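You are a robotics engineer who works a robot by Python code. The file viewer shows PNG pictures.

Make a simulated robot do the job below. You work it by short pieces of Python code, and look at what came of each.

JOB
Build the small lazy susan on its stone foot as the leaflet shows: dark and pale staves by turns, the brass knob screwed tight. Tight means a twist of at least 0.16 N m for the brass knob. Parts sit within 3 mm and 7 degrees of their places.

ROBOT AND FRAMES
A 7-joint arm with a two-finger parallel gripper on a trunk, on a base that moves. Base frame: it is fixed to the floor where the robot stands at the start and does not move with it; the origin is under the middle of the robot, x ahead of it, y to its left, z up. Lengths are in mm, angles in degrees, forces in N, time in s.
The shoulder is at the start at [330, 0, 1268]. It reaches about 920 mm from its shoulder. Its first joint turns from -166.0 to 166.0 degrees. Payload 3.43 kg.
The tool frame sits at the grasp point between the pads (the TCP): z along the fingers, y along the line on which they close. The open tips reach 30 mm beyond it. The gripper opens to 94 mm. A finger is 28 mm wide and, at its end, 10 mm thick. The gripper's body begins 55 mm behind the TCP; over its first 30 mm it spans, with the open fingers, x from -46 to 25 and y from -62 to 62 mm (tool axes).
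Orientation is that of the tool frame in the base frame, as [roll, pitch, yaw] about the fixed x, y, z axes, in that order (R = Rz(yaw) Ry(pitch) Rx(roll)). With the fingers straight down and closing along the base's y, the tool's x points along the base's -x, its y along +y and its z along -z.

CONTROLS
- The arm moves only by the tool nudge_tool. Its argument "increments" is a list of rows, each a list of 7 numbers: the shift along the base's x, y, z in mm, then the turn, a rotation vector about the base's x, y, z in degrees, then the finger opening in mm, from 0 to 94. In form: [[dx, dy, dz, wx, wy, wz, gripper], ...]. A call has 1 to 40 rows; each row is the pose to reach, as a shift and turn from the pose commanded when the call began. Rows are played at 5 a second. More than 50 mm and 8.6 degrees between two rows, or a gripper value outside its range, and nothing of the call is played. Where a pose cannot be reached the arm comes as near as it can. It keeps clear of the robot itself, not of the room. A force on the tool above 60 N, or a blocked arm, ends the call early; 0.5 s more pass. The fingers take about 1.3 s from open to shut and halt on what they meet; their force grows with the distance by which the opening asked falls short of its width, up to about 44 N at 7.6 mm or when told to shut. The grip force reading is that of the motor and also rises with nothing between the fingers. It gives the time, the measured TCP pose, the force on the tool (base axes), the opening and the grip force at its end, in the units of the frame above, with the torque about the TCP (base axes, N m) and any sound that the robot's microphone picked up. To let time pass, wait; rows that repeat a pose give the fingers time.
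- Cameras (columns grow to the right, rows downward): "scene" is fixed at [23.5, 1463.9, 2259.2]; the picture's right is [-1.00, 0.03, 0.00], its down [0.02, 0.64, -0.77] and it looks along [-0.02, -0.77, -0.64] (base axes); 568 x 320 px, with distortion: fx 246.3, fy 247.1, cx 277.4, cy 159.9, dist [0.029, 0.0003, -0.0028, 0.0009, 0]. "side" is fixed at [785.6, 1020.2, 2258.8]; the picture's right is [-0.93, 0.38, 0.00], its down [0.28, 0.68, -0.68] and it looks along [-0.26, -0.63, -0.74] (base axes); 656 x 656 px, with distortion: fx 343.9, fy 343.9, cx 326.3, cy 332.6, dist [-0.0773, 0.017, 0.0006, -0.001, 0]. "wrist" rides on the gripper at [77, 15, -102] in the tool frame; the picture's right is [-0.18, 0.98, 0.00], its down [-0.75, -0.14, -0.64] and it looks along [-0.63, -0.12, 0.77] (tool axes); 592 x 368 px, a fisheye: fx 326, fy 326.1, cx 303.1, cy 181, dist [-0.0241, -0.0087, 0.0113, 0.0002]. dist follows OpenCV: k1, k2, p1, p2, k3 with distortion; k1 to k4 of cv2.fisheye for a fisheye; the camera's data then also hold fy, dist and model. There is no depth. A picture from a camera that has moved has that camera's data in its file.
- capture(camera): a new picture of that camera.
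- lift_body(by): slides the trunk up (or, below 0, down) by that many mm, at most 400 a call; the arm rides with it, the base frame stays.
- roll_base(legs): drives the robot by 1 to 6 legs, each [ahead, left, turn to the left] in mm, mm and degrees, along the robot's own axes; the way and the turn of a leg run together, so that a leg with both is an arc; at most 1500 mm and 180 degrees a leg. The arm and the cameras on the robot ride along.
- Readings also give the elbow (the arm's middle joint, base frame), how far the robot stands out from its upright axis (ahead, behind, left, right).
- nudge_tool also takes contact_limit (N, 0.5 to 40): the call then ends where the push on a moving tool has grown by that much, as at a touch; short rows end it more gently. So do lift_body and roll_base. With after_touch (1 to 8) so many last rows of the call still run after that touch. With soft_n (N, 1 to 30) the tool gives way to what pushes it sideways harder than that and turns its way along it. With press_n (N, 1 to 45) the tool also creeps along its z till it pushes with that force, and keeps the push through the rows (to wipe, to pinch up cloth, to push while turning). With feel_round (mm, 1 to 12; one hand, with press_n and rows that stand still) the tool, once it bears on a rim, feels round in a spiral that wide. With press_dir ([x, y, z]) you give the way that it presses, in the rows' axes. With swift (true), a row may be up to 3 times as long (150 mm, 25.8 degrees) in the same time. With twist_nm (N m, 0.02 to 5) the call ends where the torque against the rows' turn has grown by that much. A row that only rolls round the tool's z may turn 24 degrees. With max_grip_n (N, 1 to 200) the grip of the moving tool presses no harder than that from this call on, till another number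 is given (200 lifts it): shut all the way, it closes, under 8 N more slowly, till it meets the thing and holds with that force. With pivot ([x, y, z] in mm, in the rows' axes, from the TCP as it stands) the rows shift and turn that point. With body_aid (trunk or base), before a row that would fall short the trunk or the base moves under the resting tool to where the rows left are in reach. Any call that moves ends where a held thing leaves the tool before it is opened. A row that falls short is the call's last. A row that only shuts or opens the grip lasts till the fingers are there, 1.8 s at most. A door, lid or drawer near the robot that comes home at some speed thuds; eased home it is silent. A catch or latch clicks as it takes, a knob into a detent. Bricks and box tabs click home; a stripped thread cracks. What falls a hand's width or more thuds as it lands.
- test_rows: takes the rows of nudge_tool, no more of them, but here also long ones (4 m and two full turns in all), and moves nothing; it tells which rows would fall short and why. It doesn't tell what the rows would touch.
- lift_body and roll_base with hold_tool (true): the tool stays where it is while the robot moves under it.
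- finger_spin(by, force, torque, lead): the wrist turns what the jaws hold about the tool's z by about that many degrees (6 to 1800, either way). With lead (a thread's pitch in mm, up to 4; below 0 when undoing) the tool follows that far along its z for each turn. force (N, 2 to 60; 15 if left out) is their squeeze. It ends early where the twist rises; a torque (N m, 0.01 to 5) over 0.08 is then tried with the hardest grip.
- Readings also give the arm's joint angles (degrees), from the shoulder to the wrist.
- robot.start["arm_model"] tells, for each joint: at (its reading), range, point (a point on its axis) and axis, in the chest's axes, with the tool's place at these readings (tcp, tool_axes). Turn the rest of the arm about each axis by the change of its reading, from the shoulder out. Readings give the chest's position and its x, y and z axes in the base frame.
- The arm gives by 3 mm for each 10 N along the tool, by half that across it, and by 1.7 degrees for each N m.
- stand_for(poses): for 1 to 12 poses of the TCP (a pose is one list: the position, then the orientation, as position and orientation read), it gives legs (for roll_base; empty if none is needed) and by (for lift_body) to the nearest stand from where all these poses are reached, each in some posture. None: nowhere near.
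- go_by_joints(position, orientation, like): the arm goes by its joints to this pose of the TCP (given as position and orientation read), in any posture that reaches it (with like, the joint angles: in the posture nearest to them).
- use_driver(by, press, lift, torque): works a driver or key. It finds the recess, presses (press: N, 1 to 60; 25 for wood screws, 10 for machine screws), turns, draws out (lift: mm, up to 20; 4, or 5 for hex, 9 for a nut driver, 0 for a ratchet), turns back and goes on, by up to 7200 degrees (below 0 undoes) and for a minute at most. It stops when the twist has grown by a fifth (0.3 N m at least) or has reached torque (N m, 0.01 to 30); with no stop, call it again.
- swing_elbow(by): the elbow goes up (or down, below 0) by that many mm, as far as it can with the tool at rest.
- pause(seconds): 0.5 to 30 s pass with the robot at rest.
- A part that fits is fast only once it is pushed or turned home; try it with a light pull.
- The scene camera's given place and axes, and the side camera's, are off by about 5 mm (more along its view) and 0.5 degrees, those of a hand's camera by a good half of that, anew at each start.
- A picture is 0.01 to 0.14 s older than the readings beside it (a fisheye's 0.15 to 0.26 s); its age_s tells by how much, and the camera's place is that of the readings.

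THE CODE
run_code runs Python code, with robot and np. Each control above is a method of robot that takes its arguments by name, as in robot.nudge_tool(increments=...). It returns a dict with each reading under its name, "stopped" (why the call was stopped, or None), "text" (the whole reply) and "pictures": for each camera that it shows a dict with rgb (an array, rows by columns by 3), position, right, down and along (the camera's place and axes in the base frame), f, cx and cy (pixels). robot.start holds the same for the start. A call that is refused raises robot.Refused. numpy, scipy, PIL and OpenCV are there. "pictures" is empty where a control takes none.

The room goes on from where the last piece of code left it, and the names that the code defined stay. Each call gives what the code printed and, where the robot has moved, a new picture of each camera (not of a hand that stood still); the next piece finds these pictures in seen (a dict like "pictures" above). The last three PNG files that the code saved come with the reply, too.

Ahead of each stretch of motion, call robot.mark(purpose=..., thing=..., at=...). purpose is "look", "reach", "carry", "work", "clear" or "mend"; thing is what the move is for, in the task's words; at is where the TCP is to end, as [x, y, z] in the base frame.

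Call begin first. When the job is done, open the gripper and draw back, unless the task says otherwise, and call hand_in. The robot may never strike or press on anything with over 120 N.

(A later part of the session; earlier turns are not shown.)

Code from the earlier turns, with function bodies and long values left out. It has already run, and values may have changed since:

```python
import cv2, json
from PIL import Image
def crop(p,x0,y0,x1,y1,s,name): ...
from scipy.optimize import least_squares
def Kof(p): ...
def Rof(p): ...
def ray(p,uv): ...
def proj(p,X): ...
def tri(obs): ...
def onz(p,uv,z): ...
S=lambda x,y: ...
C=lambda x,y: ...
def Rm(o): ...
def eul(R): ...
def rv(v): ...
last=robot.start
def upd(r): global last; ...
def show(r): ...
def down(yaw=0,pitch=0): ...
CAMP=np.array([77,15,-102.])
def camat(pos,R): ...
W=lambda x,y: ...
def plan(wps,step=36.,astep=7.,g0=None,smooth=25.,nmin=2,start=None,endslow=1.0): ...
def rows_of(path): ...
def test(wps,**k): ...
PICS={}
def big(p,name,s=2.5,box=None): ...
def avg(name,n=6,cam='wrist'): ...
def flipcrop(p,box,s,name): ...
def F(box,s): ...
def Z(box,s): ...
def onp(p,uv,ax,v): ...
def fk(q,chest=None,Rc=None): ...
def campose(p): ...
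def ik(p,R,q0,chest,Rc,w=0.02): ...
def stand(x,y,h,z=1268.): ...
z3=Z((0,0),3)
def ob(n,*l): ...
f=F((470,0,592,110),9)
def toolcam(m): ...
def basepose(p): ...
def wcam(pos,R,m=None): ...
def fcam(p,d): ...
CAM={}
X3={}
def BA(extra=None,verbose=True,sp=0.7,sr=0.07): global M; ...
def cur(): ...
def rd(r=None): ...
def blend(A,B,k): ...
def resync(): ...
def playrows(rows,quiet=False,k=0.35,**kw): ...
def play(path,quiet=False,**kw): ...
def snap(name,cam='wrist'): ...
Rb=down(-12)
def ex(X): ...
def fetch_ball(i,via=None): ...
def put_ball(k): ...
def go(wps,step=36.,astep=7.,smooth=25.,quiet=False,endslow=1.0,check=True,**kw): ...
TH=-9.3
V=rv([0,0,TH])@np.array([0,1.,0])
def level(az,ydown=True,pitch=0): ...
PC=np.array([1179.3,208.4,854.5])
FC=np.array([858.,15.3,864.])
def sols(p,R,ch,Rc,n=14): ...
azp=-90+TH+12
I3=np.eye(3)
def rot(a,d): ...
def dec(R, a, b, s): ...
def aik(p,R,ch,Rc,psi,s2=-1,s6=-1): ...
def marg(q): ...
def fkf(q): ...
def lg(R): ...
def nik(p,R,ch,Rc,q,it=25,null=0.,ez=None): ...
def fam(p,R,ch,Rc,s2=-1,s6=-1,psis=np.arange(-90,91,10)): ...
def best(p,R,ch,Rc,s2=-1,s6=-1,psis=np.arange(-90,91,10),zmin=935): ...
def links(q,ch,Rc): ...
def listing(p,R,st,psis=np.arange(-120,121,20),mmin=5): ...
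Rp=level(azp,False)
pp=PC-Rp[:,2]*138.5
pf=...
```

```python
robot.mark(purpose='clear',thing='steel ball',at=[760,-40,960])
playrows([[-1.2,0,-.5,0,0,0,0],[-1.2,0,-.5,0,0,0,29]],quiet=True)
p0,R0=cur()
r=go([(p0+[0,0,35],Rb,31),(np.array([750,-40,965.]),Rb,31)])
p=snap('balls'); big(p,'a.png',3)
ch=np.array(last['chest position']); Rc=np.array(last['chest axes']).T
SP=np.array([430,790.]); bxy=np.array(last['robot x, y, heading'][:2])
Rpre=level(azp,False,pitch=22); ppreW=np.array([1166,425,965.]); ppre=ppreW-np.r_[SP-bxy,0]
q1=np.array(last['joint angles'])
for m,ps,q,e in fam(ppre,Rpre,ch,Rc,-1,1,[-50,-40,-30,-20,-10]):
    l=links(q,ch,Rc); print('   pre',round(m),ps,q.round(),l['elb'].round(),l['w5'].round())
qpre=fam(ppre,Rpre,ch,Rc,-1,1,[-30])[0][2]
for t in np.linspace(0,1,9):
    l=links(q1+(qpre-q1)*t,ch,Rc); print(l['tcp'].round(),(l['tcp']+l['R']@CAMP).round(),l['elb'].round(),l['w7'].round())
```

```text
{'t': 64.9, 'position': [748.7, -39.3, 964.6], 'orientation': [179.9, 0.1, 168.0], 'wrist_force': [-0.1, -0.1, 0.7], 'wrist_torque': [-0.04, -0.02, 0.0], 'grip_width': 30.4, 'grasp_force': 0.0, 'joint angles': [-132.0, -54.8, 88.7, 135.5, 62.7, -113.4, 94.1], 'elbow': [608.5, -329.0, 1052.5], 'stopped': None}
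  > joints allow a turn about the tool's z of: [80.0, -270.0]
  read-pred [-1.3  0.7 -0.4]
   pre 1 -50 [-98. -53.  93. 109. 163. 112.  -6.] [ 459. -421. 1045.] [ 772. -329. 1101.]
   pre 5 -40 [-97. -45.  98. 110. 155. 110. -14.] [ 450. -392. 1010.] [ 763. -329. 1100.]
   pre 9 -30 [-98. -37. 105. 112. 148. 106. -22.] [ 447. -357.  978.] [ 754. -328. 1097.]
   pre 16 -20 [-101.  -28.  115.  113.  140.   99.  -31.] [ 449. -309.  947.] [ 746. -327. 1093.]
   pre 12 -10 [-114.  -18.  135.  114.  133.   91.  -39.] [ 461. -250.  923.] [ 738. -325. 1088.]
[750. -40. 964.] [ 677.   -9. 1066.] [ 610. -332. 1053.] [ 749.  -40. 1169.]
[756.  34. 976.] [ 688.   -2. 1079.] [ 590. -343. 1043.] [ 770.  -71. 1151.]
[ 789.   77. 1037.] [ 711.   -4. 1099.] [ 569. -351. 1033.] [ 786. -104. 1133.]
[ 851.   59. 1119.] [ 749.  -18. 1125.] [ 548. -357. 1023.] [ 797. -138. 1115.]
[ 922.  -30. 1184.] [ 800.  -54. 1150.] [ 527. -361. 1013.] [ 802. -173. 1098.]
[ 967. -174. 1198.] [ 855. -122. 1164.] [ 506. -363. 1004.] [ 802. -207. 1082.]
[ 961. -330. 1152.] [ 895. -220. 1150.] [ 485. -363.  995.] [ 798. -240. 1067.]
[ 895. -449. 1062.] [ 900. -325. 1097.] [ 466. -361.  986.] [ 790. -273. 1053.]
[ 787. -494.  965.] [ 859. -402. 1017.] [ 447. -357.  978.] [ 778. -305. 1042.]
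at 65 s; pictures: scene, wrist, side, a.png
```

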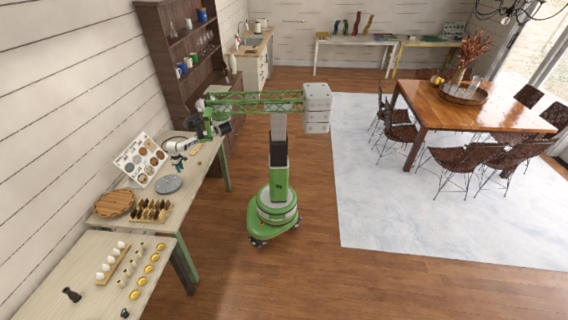

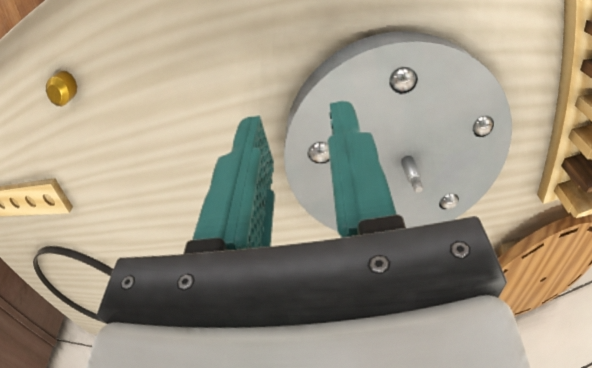

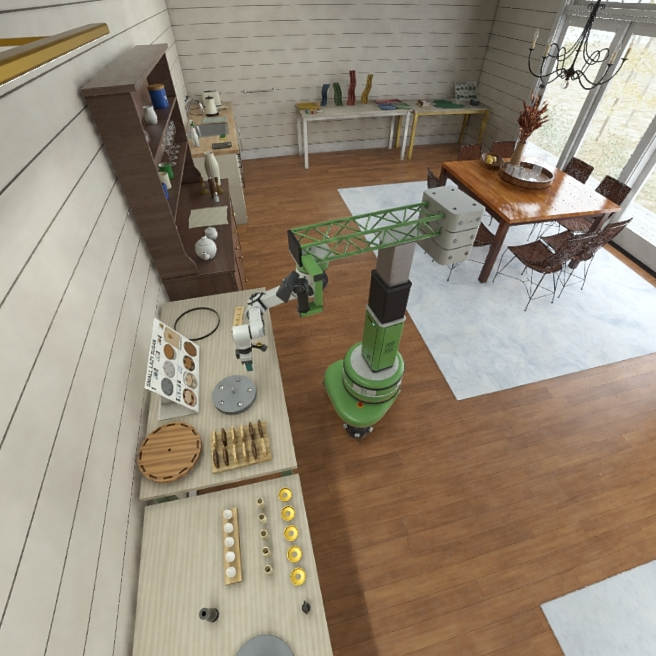

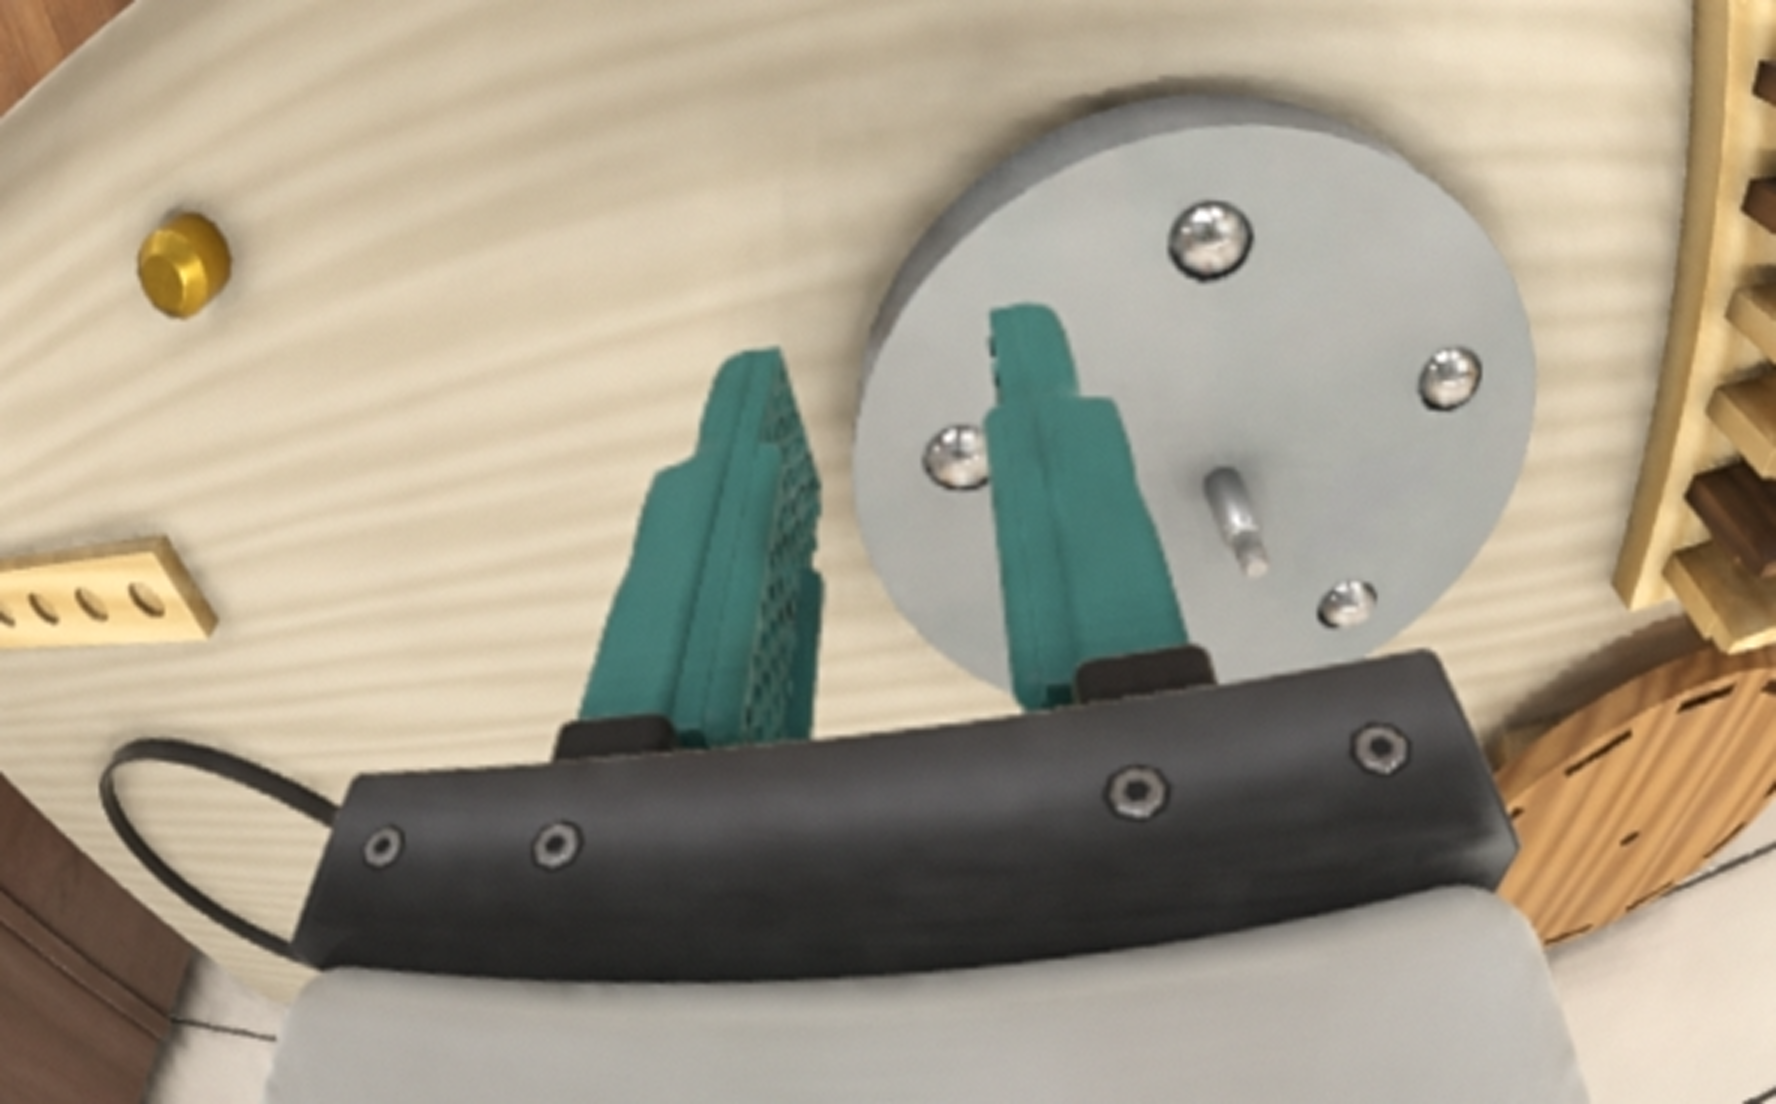

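```python
Rpre=level(azp,False,pitch=10); ppreW=np.array([1166,420,955.]); ppre=ppreW-np.r_[SP-bxy,0]
for m,ps,q,e in fam(ppre,Rpre,ch,Rc,-1,1,[-50,-40,-30,-20]):
    l=links(q,ch,Rc); print('   pre',round(m),ps,q.round(),l['elb'].round(),l['w5'].round())
qpre=fam(ppre,Rpre,ch,Rc,-1,1,[-35])[0][2]
robot.mark(purpose='reach',thing='platter',at=pp.tolist())
try:
    r=upd(robot.go_by_joints(position=ppre.tolist(),orientation=eul(Rpre).tolist(),like=qpre.tolist())); resync(); show(r)
except robot.Refused as e: print('refused',e)
```

```text
pre 4 -50 [-98. -50.  88. 106. 148. 111.  -6.] [ 456. -407. 1028.] [ 771. -309. 1054.]
   pre 9 -40 [-96. -42.  93. 108. 140. 106. -13.] [ 445. -377.  994.] [ 764. -309. 1053.]
   pre 15 -30 [-96. -34.  99. 109. 133. 100. -19.] [ 438. -341.  964.] [ 757. -309. 1051.]
   pre 23 -20 [-98. -25. 109. 110. 126.  92. -26.] [ 439. -292.  936.] [ 750. -309. 1048.]
{'t': 70.7, 'position': [786.4, -498.3, 953.8], 'orientation': [99.8, 0.2, 2.8], 'wrist_force': [-0.3, -0.6, 0.5], 'wrist_torque': [0.01, 0.03, 0.0], 'grip_width': 30.4, 'grasp_force': 0.1, 'joint angles': [-95.8, -38.8, 94.8, 108.2, 137.1, 103.3, -15.5], 'elbow': [440.6, -363.4, 982.4], 'stopped': None}
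at 71 s; pictures: scene, wrist, side
```

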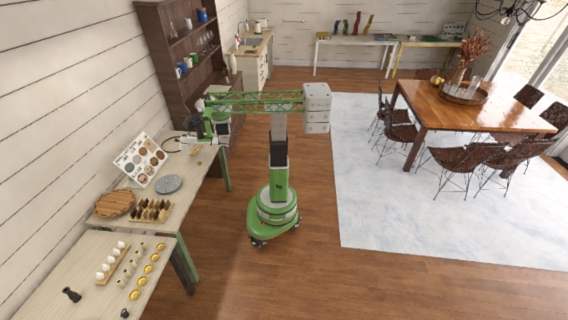

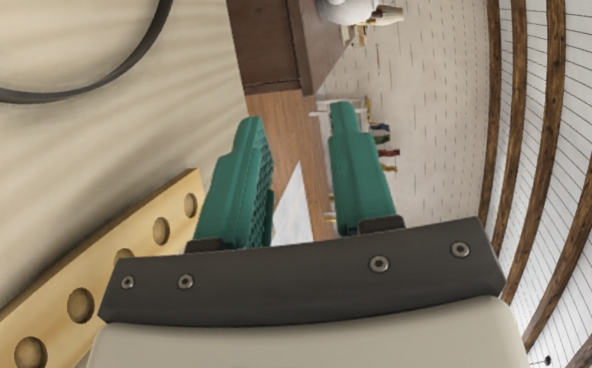

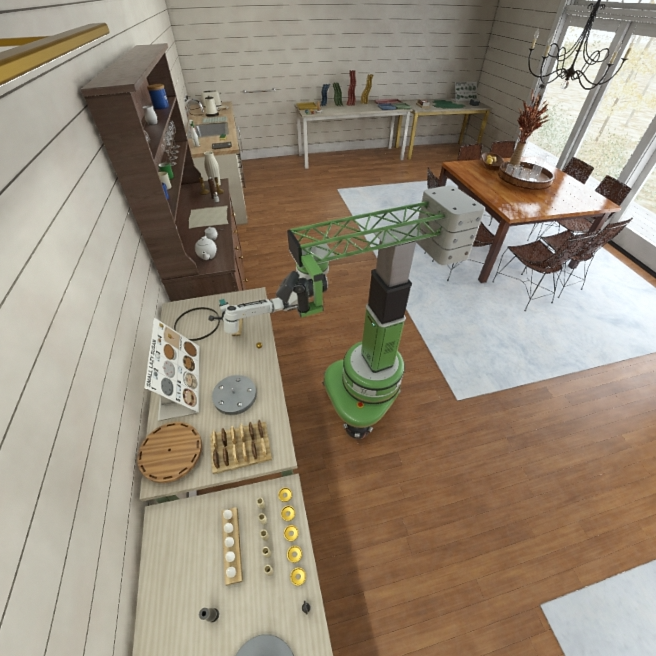

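```python
snap('hoopv')
bx=last['robot x, y, heading']
r=upd(robot.roll_base(legs=[[SP[0]-bx[0],SP[1]-bx[1],0]])); resync(); show(r); print(r['robot x, y, heading'],r['chest position'])
p=snap('pl1'); print(p['cp'][0],eul(p['cp'][1]))
def rotview(p,name,s=3,k=1,marks=None,box=None):
    im=p['rgb']; x0=y0=0
    if box: x0,y0,x1,y1=box; im=im[y0:y1,x0:x1]
    im=cv2.resize(np.ascontiguousarray(im),None,fx=s,fy=s,interpolation=cv2.INTER_CUBIC)
    for uv in (marks if marks is not None else []):
        cv2.circle(im,(int(round(((uv[0]-x0+.5)*s-.5)*8)),int(round(((uv[1]-y0+.5)*s-.5)*8))),12,(255,0,0),-1,cv2.LINE_AA,3)
    Image.fromarray(np.rot90(im,k)).save(name)
def circ(c,r,n=72,R=I3): a=np.linspace(0,2*np.pi,n,endpoint=False); return np.array(c)+r*np.c_[np.cos(a),np.sin(a),0*a]@R.T
c=CAM['pl1']
rotview(p,'a.png',4,0,np.r_[proj(c,circ(X3['plc'],133)),proj(c,circ(X3['plc']-[0,0,19],133)),[proj(c,X3['plc'])]],(0,0,420,290))
```

```text
{'t': 76.0, 'position': [1169.2, 434.1, 955.7], 'orientation': [99.8, 0.2, 2.7], 'wrist_force': [0.0, 0.9, -0.8], 'wrist_torque': [0.02, -0.03, 0.01], 'grip_width': 30.4, 'grasp_force': 0.1, 'joint angles': [-95.8, -38.8, 94.8, 108.2, 137.1, 103.2, -15.5], 'elbow': [825.0, 573.2, 980.0], 'stopped': None}
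[432.4, 801.5, 0.0] [764.5, 803.0, 1267.1]
[1170.8  433.7  954.5] [99.7  0.1  2.7]
at 76 s; pictures: scene, wrist, side, a.png
```

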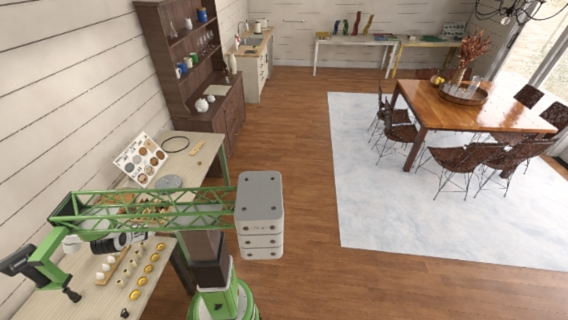

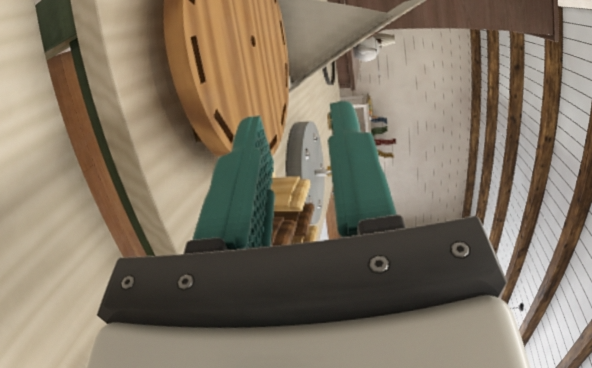

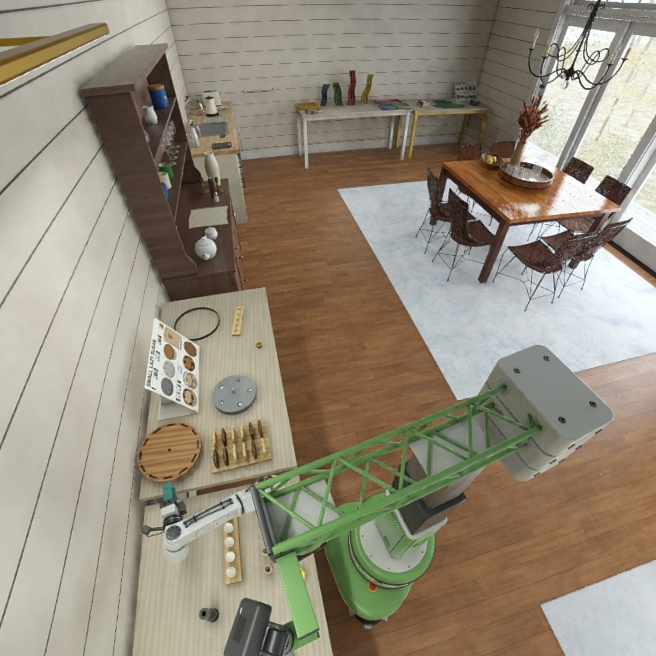

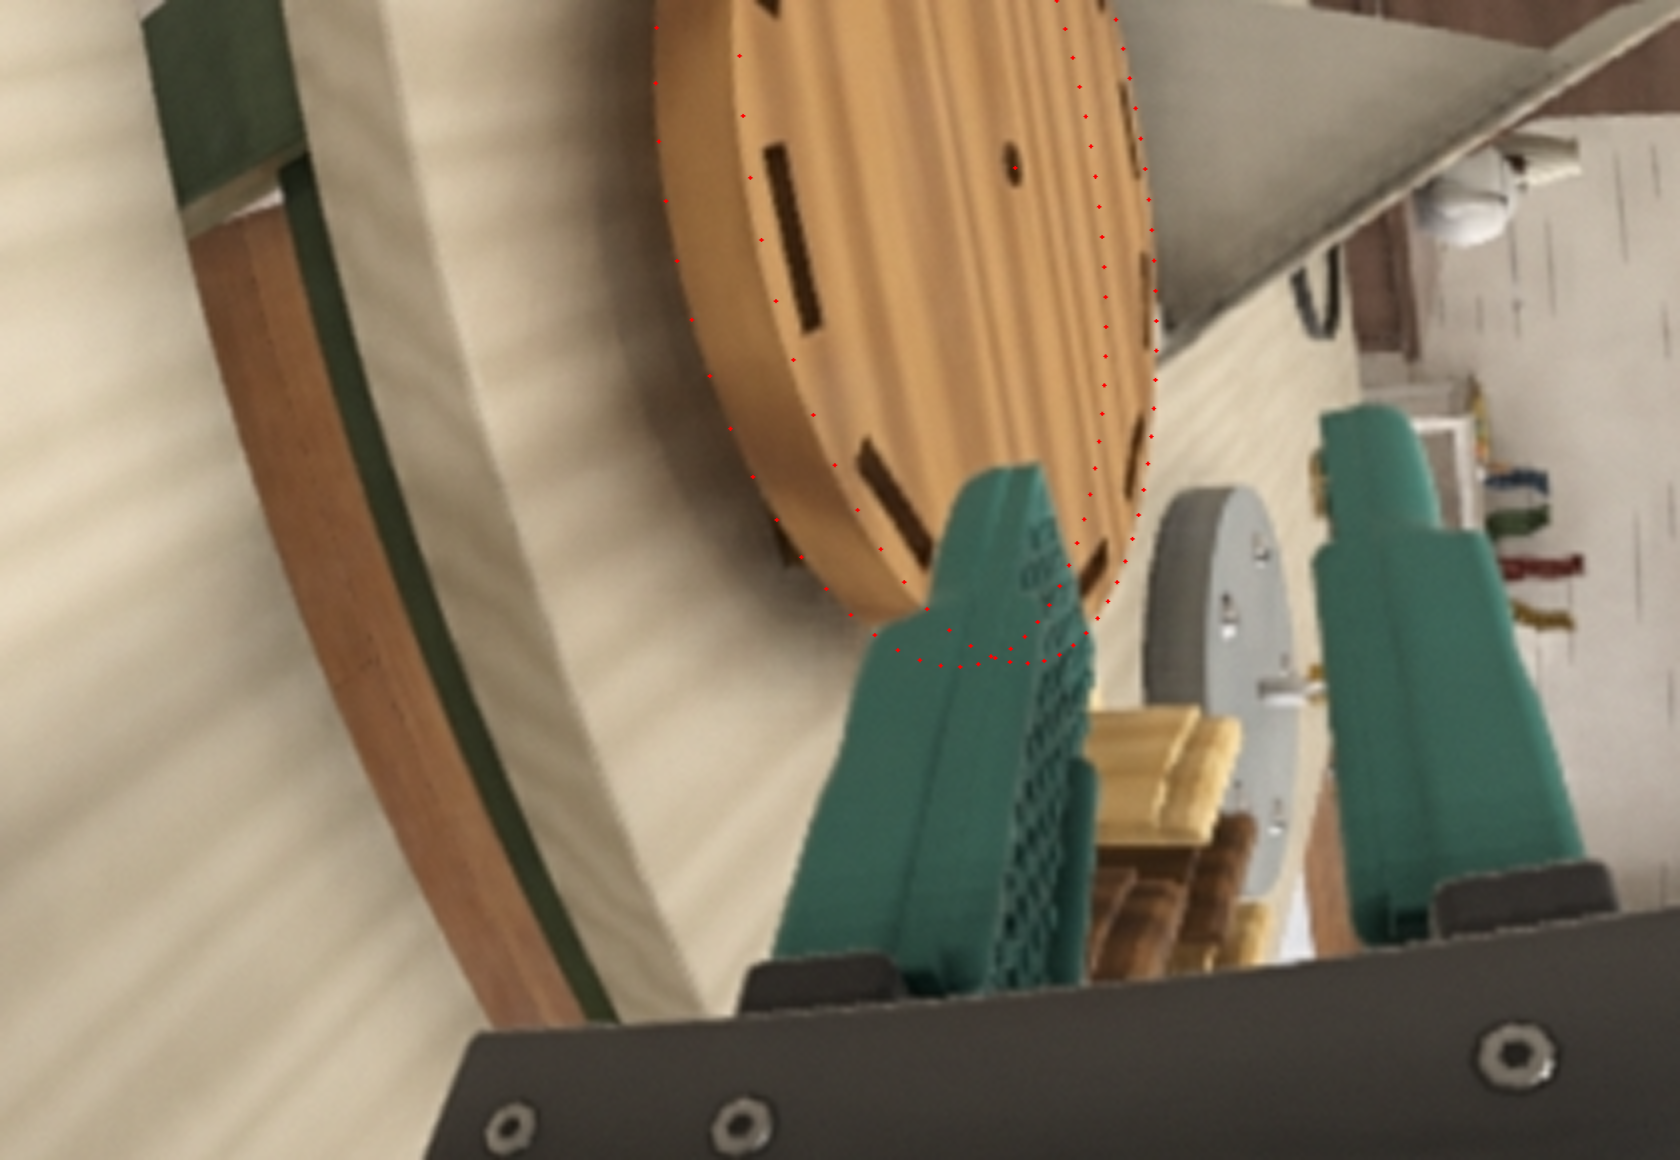

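```python
z4=Z((0,0),4); c=CAM['pl1']
for uv in [(385,0),(478,400),(705,1010)]:
    X=onz(c,z4(*uv),820); print(X,(X-PC)@V)
ob('plc',('pl1',z4(1013,164)))
BA(ex,verbose=False); print(X3['plc'])
PC=X3['plc']-[0,0,9.7]
zt=Rp[:,2]
pa=PC-zt*(133+30+22)
print(pa)
p0,R0=cur()
robot.mark(purpose='reach',thing='platter',at=(PC-zt*138.5).tolist())
r=go([(pa-zt*18+[0,0,30],level(azp,False,2),31),(pa-zt*10+[0,0,2],Rp,31),(pa,Rp,31)],step=22,smooth=14,endslow=1.5)
p=snap('pl2'); c=CAM['pl2']; print(p['cp'][0],eul(p['cp'][1]))
rotview(p,'a.png',5,0,np.r_[proj(c,circ(X3['plc'],133)),proj(c,circ(X3['plc']-[0,0,19.5],133)),[proj(c,X3['plc'])]],(130,0,450,260))
```

```text
[1269.6  365.2  820. ] 169.3610585209853
[1196.   376.2  820. ] 168.33710770640502
[1064.   397.2  820. ] 167.6805970990785
M [3.04, 1.06, -1.63, -0.19, -0.09, -0.05] g [ 23.9  47.  -57.3  24.9  39.  -66.1  24.9  21.4 -66.   13.5  28.    1.1] cost 51.3 134
  b5c [0.21, 0.51, 0.52, -0.0, 0.0, -0.0]
  b5h [-0.54, -0.17, -1.16, 0.01, 0.0, -0.0]
  h1h [0.04, -0.92, -1.63, -0.04, 0.03, 0.01]
  h2d [0.57, 0.51, 0.91, 0.01, -0.01, 0.04]
  h3d [0.66, 0.24, 1.28, -0.03, 0.01, -0.02]
  h4d [0.34, 0.4, -0.15, 0.01, -0.04, -0.05]
  h5d [-1.31, -0.33, -0.06, 0.02, -0.02, 0.01]
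  leaf1 [-0.55, 0.12, -0.38, -0.03, 0.05, 0.05]
  pl1 [-0.11, 0.02, 0.02, -0.0, 0.0, -0.0]
  scene [-0.97, -0.39, 1.58, 0.02, -0.13, -0.37]
  side [0.13, 1.61, 1.51, 0.01, 0.01, -0.05]
  w0 [0.41, -0.51, 0.19, -0.01, -0.01, -0.03]
[1180.   208.5  863.4]
[1171.2  393.3  853.7]
{'t': 78.2, 'position': [1172.0, 392.7, 851.5], 'orientation': [89.9, 0.0, 2.7], 'wrist_force': [0.6, 0.0, -0.3], 'wrist_torque': [0.0, 0.01, 0.0], 'grip_width': 30.4, 'grasp_force': 0.1, 'joint angles': [-99.8, -33.7, 94.4, 84.2, 123.6, 90.0, 2.4], 'elbow': [835.7, 604.4, 963.1], 'stopped': None}
  > joints allow a turn about the tool's z of: [170.0, -200.0]
  read-pred [ 0.8 -0.6 -2.2]
[1171.8  391.9  853. ] [90.   0.   2.7]
at 78 s; pictures: scene, wrist, side, a.png
```

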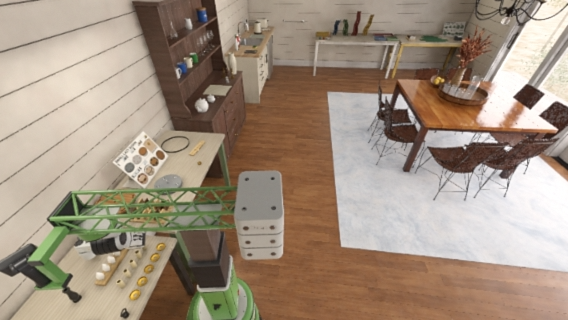

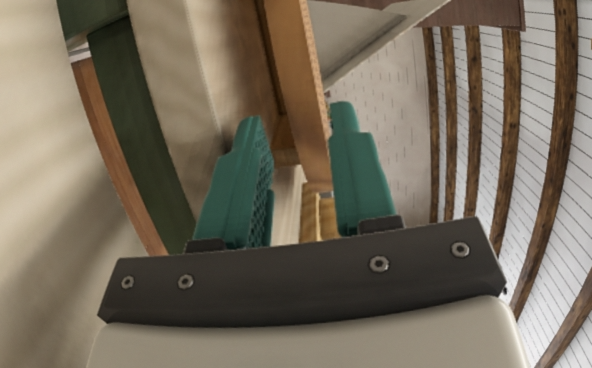

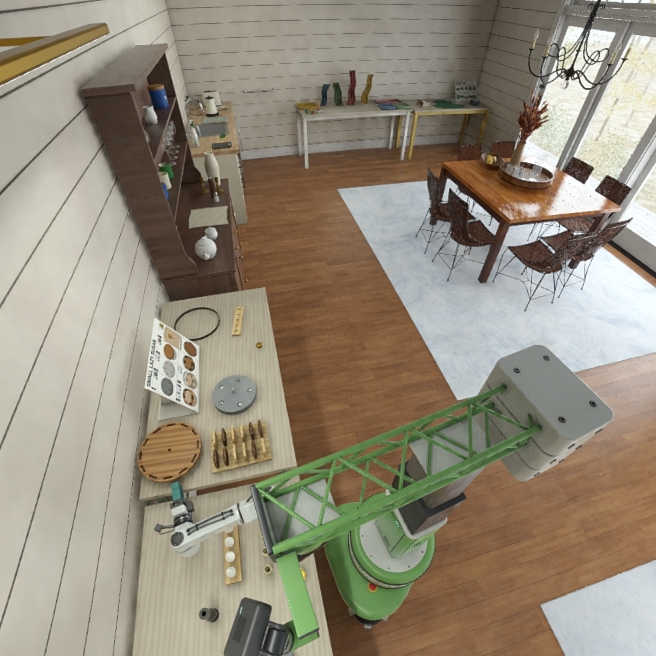

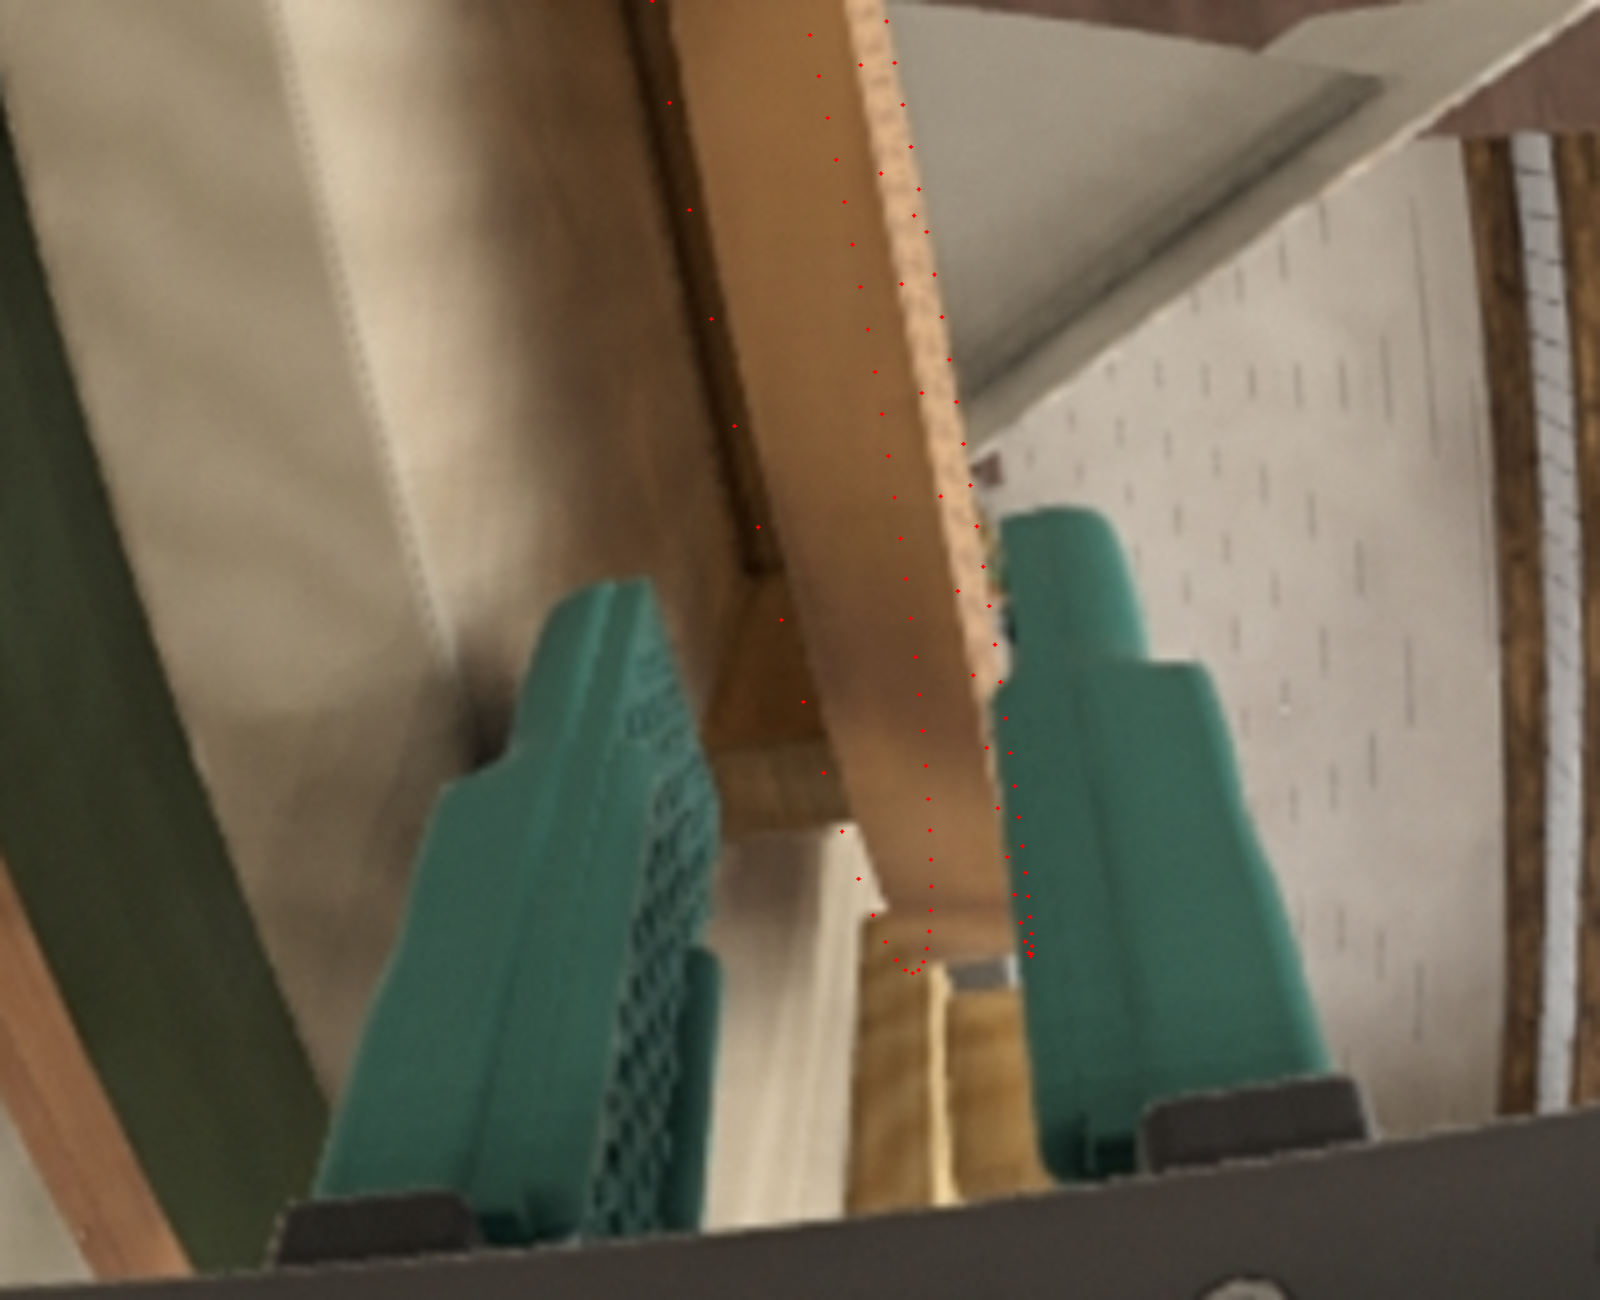

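```python
z5=Z((130,0),5)
E={'pl2':[([z5(*a) for a in [(848,0),(897,280),(938,495),(973,690),(885,0),(935,275),(975,480)]],0),([z5(*a) for a in [(667,0),(712,260),(752,430),(820,720),(885,905)]],1)],
   'pl1':[([z4(*a) for a in [(734,50),(745,175),(772,300),(808,415),(853,510),(900,580),(1118,40),(1145,180),(1157,320),(1148,460),(1125,560)]],0),([z4(*a) for a in [(656,60),(668,200),(695,320),(733,428),(779,520),(850,612)]],1)],
   'leaf1':[([f(*a) for a in [(220,697),(400,670),(600,597),(800,490),(200,272),(500,145),(800,92)]],0),([f(*a) for a in [(230,795),(450,775),(700,690),(900,585)]],1)]}
def dcurve(uv,cv_):
    a=cv_; b=np.roll(cv_,-1,0); d=b-a; out=[]
    for p in uv:
        t=np.clip(((p-a)*d).sum(1)/(d*d).sum(1),0,1); e=p-(a+t[:,None]*d); i=(e*e).sum(1).argmin()
        out.append((d[i,0]*e[i,1]-d[i,1]*e[i,0])/np.linalg.norm(d[i]))
    return np.array(out)
nm=list(E)
def res(x):
    c0=x[:3]; r=[(c0-X3['plc'])/1.5]
    for i,n in enumerate(nm):
        d=x[5+6*i:11+6*i]; bp=basepose(PICS[n]); c=wcam(bp[0]+d[:3],rv(d[3:])@bp[1]); r+=[d[:3]/.8,d[3:]/.1]
        for uv,lo in E[n]: r.append(dcurve(np.array(uv),proj(c,circ(c0-[0,0,lo*x[4]],x[3],180)))/.4)
        if n=='pl1': r.append((proj(c,c0)-z4(1013,164))/.3)
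        if n=='leaf1': r.append((proj(c,c0)-f(490,343))/.4)
        if n=='pl2':
            v=(c0-c['position'])[:2]; w=ray(c,z5(945,961))[:2]; w/=np.linalg.norm(w); r.append([(abs(v[0]*w[1]-v[1]*w[0])-x[3])/.4])
    return np.concatenate(r)
s=least_squares(res,np.r_[X3['plc'],133,18,np.zeros(18)]); print(s.x[:5],s.x[5:].reshape(3,6),s.cost)
d=s.x[5:11]; bp=basepose(PICS['pl2']); Tp,TR=bp[0]+d[:3],rv(d[3:])@bp[1]
PR,PT_=s.x[3],s.x[4]
mid=TR.T@(s.x[:3]-[0,0,PT_/2]-Tp); print('platter mid in tool',mid, 'tool',Tp,cur()[0])
c=CAM['pl2']; print('riser',onz(c,z5(748,575),820),onz(c,z5(640,110),820), [(onz(c,z5(*a),820)-PC)@-zt for a in [(748,575),(640,110)]])
print('slots',[ (np.linalg.norm(onz(CAM['pl1'],z4(*a),s.x[2])-s.x[:3])).round(1) for a in [(763,148),(785,143),(803,335),(823,326)]],onz(CAM['pl1'],[z4(763,148),z4(785,143),z4(803,335),z4(823,326),z4(1008,142),z4(1017,186)],s.x[2]))
```

```text
[1180.6  208.3  863.8  133.4   17.9] [[-0.5  0.6  0.7  0.1 -0.  -0. ]
 [ 0.5 -0.4  0.4 -0.  -0.   0. ]
 [-0.1 -0.2 -1.1  0.1  0.2  0. ]] 65.7500775904147
platter mid in tool [  0.9   1.6 185. ] tool [1171.1  393.1  853.6] [1171.5  393.1  852.9]
riser [1117.4  216.   820. ] [1209.4  209.9  820. ] [np.float64(10.443184199844284), np.float64(-0.02507687496179023)]
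slots [np.float64(127.1), np.float64(119.0), np.float64(127.5), np.float64(119.7)] [[1217.1  330.1  863.8]
 [1215.8  322.   863.8]
 [1181.5  335.8  863.8]
 [1180.1  328.   863.8]
 [1186.6  209.4  863.8]
 [1174.1  210.6  863.8]]
at 78 s; pictures: none, as the robot has not moved
```

```python
p0,R0=cur()
tg=p0+R0@np.array([mid[0],mid[1],mid[2]-138.0])
r=go([(tg,R0,31)],step=14,endslow=1.3)
snap('pl3')
if not r['stopped'] and np.linalg.norm(r['wrist_force'])<4:
    r=playrows([[0,0,0,0,0,0,0]],max_grip_n=200)
    p=snap('pl4')
    if 13<r['grip_width']<19:
        robot.mark(purpose='carry',thing='platter',at=[721,38,870])
        r=playrows([[0,0,z,0,0,0,0] for z in (1,3,6,10,15,20,25,28,30)])
        p=snap('pl5')
        im=np.hstack([cv2.resize(PICS[n]['rgb'][0:260,200:400],None,fx=4,fy=4,interpolation=cv2.INTER_CUBIC) for n in('pl4','pl5')]); Image.fromarray(im).save('a.png')
```

```text
{'t': 79.7, 'position': [1175.3, 348.0, 854.1], 'orientation': [89.9, 0.0, 2.7], 'wrist_force': [-0.3, 0.1, -0.1], 'wrist_torque': [0.04, 0.0, 0.0], 'grip_width': 30.4, 'grasp_force': 0.2, 'joint angles': [-101.8, -37.2, 98.0, 78.0, 126.6, 85.3, 4.8], 'elbow': [847.6, 586.6, 976.8], 'stopped': None}
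  > joints allow a turn about the tool's z of: [170.0, -200.0]
  read-pred [ 0.7  1.9 -0.5]
{'t': 80.5, 'position': [1175.7, 346.2, 855.6], 'orientation': [89.9, 0.0, 2.7], 'wrist_force': [0.0, -0.5, 1.0], 'wrist_torque': [-0.01, -0.05, 0.0], 'grip_width': 18.0, 'grasp_force': 44.2, 'joint angles': [-101.9, -37.2, 98.1, 77.8, 126.5, 85.2, 4.9], 'elbow': [847.6, 586.2, 974.4], 'stopped': None}
  > mean force: [-0.04, 0.08, -0.08]
  > joints allow a turn about the tool's z of: [170.0, -200.0]
  read-pred [ 0.9 -0.6  1.2]
{'t': 83.2, 'position': [1173.5, 344.1, 883.3], 'orientation': [90.1, -0.3, 2.9], 'wrist_force': [0.0, -0.1, -7.0], 'wrist_torque': [0.94, 0.04, -0.03], 'grip_width': 18.0, 'grasp_force': 43.4, 'joint angles': [-98.9, -37.7, 97.8, 84.1, 127.4, 86.1, 0.2], 'elbow': [836.3, 579.5, 976.8], 'stopped': None}
  > joints allow a turn about the tool's z of: [180.0, -190.0]
  read-pred [-1.6 -2.5 -1.5]
at 83 s; pictures: scene, wrist, side, a.png
```

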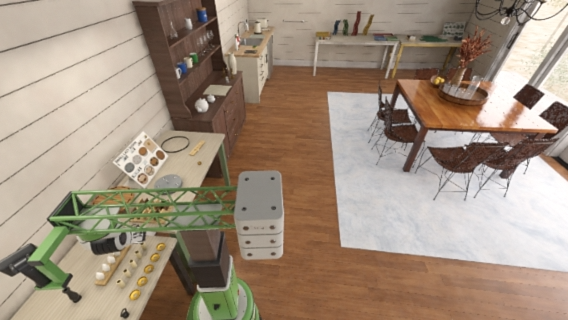

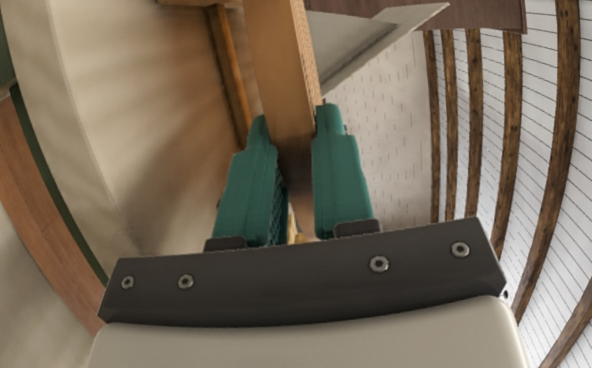

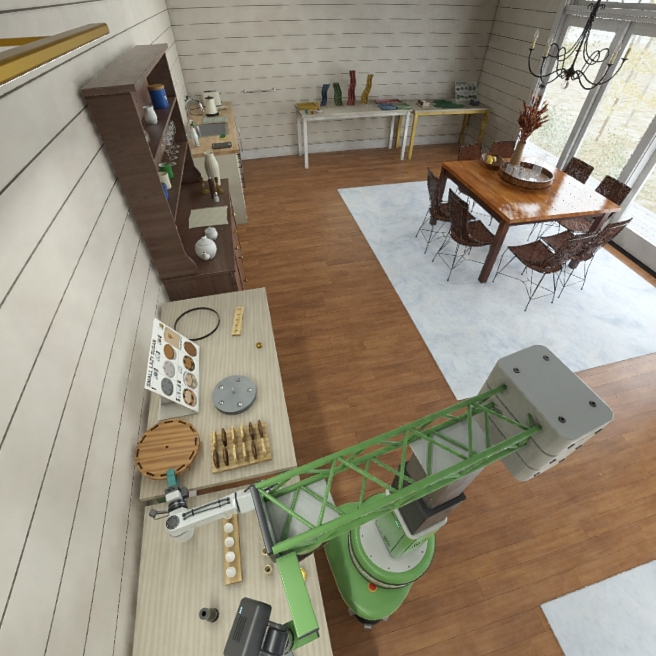

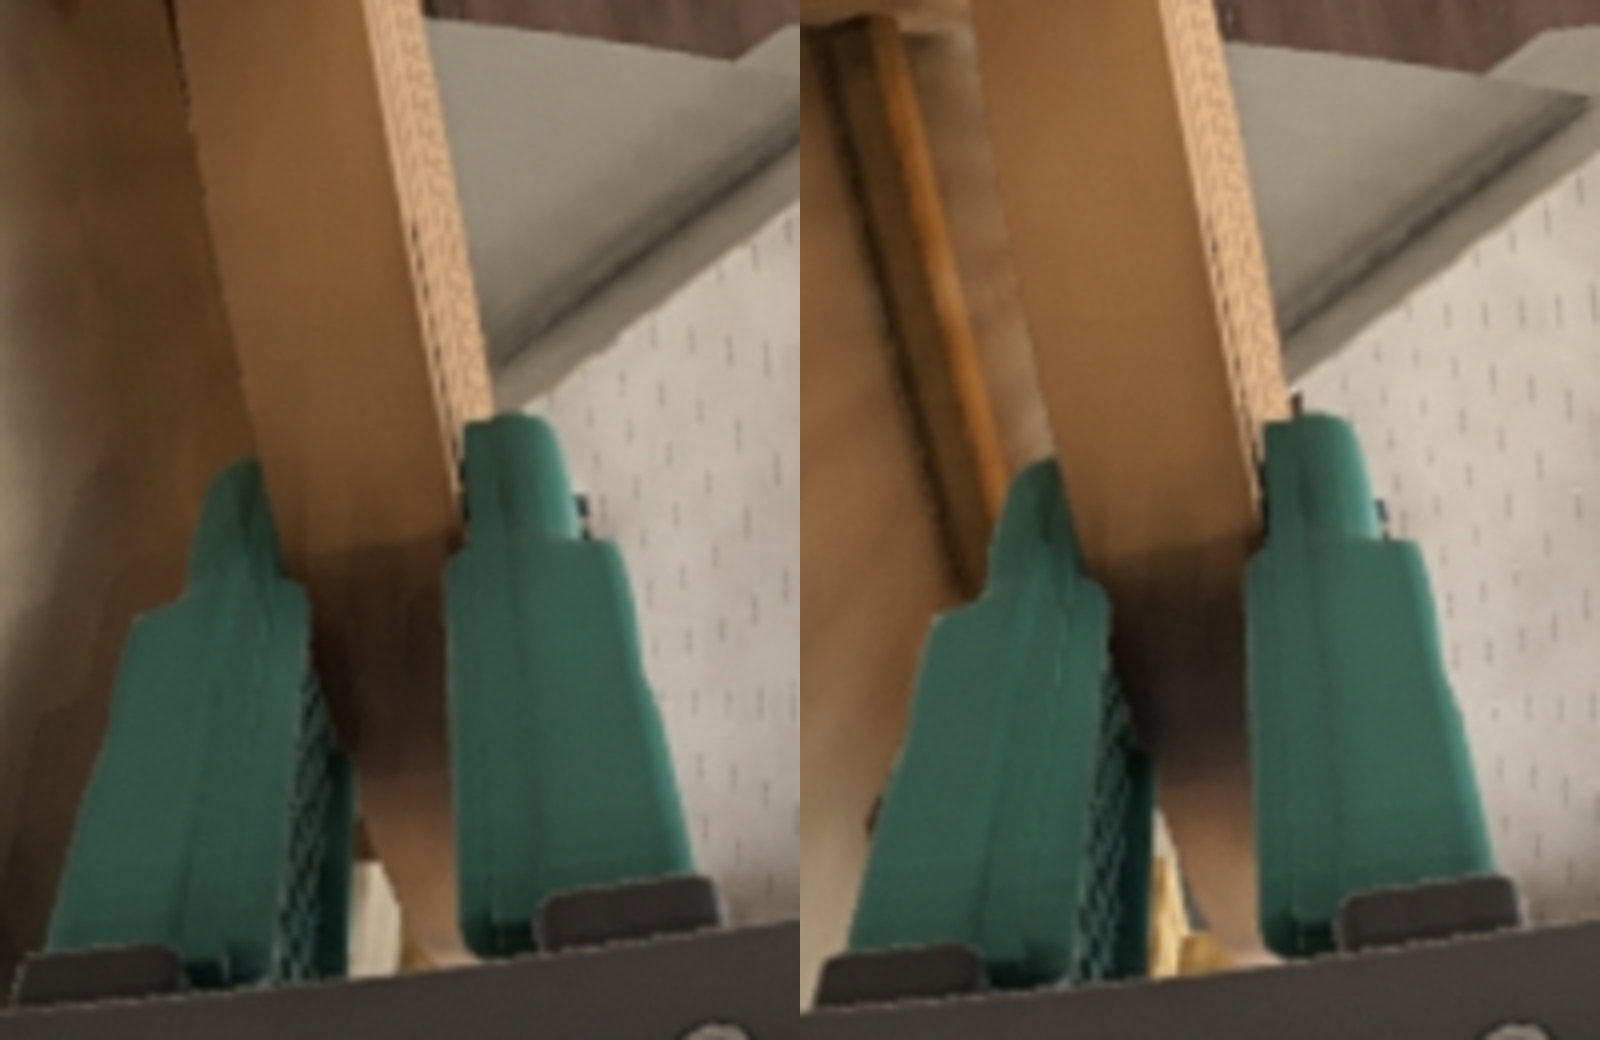

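```python
PCT=np.array([0,0,138.0])
def ppose(c,az): R=level(az,False); return np.array(c,float)-R@PCT,R
AZF=TH-13
wp=[(*ppose([1178,214,935],azp+1),0),(*ppose([1165,240,958],azp+16),0),(*ppose([1145,275,960],azp+42),0),(*ppose([1115,300,960],AZF),0)]
path=plan(wp,step=22,astep=3.6,smooth=25); print(len(path))
ch=np.array(last['chest position']); Rc=np.array(last['chest axes']).T
for nl in (0,1.):
    q=np.array(last['joint angles'])
    for i,(p_i,R_i,g) in enumerate(path):
        q,e,pts=nik(p_i,R_i,ch,Rc,q,it=8,null=nl)
        if i%5==0 or i==len(path)-1:
            l=links(q,ch,Rc); print(nl,i,q.round(),round(e,1),l['elb'].round(),l['w5'].round(),l['w7'].round())
    q,e,pts=nik(path[-1][0]-[0,0,92],path[-1][1],ch,Rc,q,it=20,null=nl); l=links(q,ch,Rc); print('low',q.round(),l['elb'].round(),l['w5'].round())
rows=rows_of(path); print(robot.test_rows(increments=rows+[list(np.array(rows[-1])+[0,0,-92,0,0,0,0])])['text'])
```

```text
23
0 0 [-98. -38.  98.  85. 127.  86.  -1.] 0.1 [834. 578. 979.] [1163.  551.  954.] [1164.  551.  889.]
0 5 [-79. -39.  85. 108. 132.  81. -11.] 0.0 [754. 566. 980.] [1083.  560. 1012.] [1095.  563.  949.]
0 10 [-58. -50.  69. 120. 138.  64.  -6.] 0.0 [ 649.  549. 1020.] [ 980.  546. 1023.] [986. 549. 959.]
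0 15 [-47. -62.  61. 124. 135.  42.   8.] 0.0 [ 570.  547. 1077.] [ 895.  515. 1024.] [889. 509. 960.]
0 20 [-33. -58.  65. 119. 109.   7.  31.] 0.0 [ 524.  608. 1059.] [ 823.  472. 1015.] [809. 442. 960.]
0 22 [-27. -48.  70. 118. 103.  -9.  32.] 0.0 [ 539.  651. 1013.] [ 811.  462. 1015.] [798. 430. 960.]
low [-19. -29.  76. 103. 110. -31.   9.] [615. 713. 939.] [801. 439. 932.]
1.0 0 [-98. -38.  98.  85. 127.  86.  -1.] 0.0 [834. 578. 979.] [1163.  551.  954.] [1164.  551.  889.]
1.0 5 [-78. -38.  86. 108. 131.  80. -12.] 0.0 [753. 572. 976.] [1082.  560. 1012.] [1095.  563.  949.]
1.0 10 [-57. -48.  70. 120. 138.  62.  -8.] 0.0 [ 648.  560. 1010.] [ 978.  545. 1023.] [986. 549. 959.]
1.0 15 [-44. -58.  63. 123. 137.  38.   3.] 0.0 [ 567.  564. 1060.] [ 892.  511. 1024.] [889. 509. 960.]
1.0 20 [-32. -56.  68. 118. 123.   2.  17.] 0.0 [ 527.  616. 1049.] [ 817.  459. 1021.] [809. 442. 960.]
1.0 22 [-29. -53.  71. 117. 121.  -7.  18.] 0.0 [ 529.  631. 1034.] [ 805.  449. 1021.] [798. 430. 960.]
low [-22. -33.  75. 102. 117. -27.   5.] [599. 698. 951.] [800. 435. 932.]
every row is in reach
at 83 s; pictures: scene, wrist, side
```

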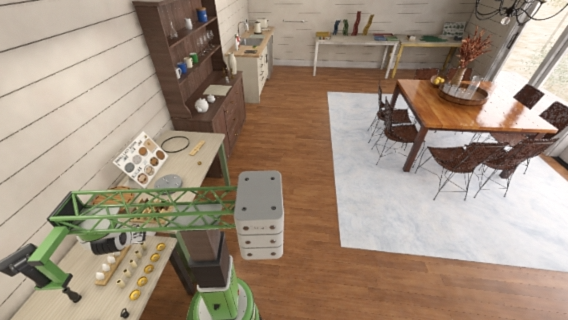

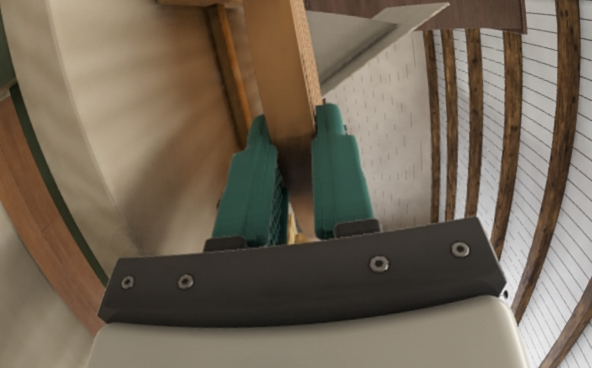

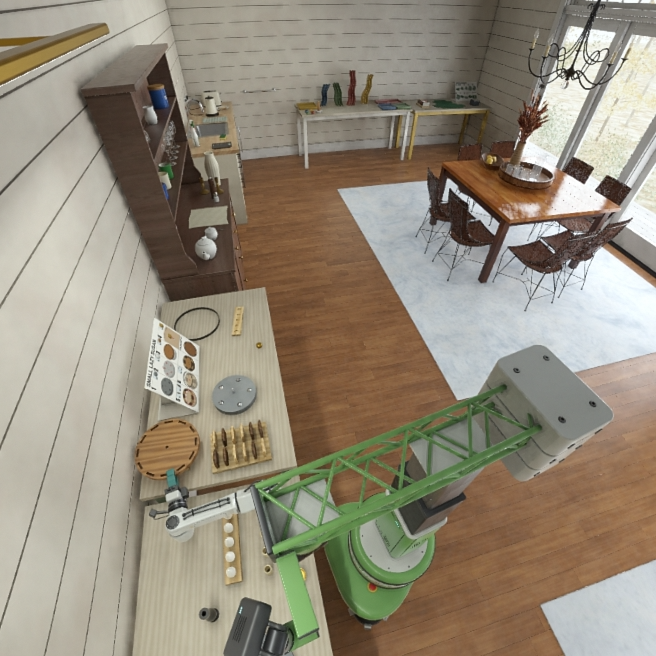

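```python
Xs,e=tri([(CAM['h3d'],z3(1572,820)),(CAM['balls'],z3(1728,655)),(CAM['h2d'],z3(1703,843))]); print(Xs,e)
assert Xs[2]<897
r=play(path)
p=snap('pl6')
if not r['stopped'] and r['wrist_force'][2]<-5:
    p0,R0=cur(); cc=p0+R0@PCT; d=np.array([858,15.3])-cc[:2]; print(cc,d)
    r=upd(robot.roll_base(legs=[[float(d[0]),float(d[1]),0]])); resync(); show(r); print(r['robot x, y, heading'],r['chest position'])
    p=snap('pl7'); print(p['cp'][0],eul(p['cp'][1])); c=CAM['pl7']
    rotview(p,'a.png',5,0,np.r_[proj(c,circ(X3['stud']*[1,1,0]+[0,0,850],105)),proj(c,circ(X3['stud'],4,8))],(100,0,420,260))
```

```text
[988.2 202.3 887.6] [array([ 0.5, -1.4]), array([-0.5, -0.1]), array([0.4, 1.3])]
{'t': 88.6, 'position': [985.7, 353.3, 961.0], 'orientation': [90.2, 0.4, 67.2], 'wrist_force': [0.7, 0.1, -6.2], 'wrist_torque': [0.35, 0.78, 0.01], 'grip_width': 18.0, 'grasp_force': 43.7, 'joint angles': [-28.4, -51.7, 58.9, 115.3, 42.3, 5.6, 89.9], 'elbow': [532.0, 644.9, 1022.9], 'stopped': None}
  > joints allow a turn about the tool's z of: [120.0, -360.0]
  read-pred [-1.6  0.9  1. ]
[1114.3  299.9  960.2] [-256.3 -284.6]
{'t': 91.8, 'position': [731.8, 69.4, 960.5], 'orientation': [90.1, 0.0, 67.7], 'wrist_force': [-0.5, 0.3, -7.3], 'wrist_torque': [0.4, 0.89, -0.01], 'grip_width': 18.0, 'grasp_force': 43.7, 'joint angles': [-29.0, -52.4, 58.7, 115.0, 42.8, 6.7, 90.2], 'elbow': [277.9, 354.4, 1025.3], 'stopped': None}
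[176.9, 517.6, 0.2] [508.2, 518.2, 1267.8]
[733.8  70.  961.4] [90.   0.1 67.7]
at 92 s; pictures: scene, wrist, side, a.png
```

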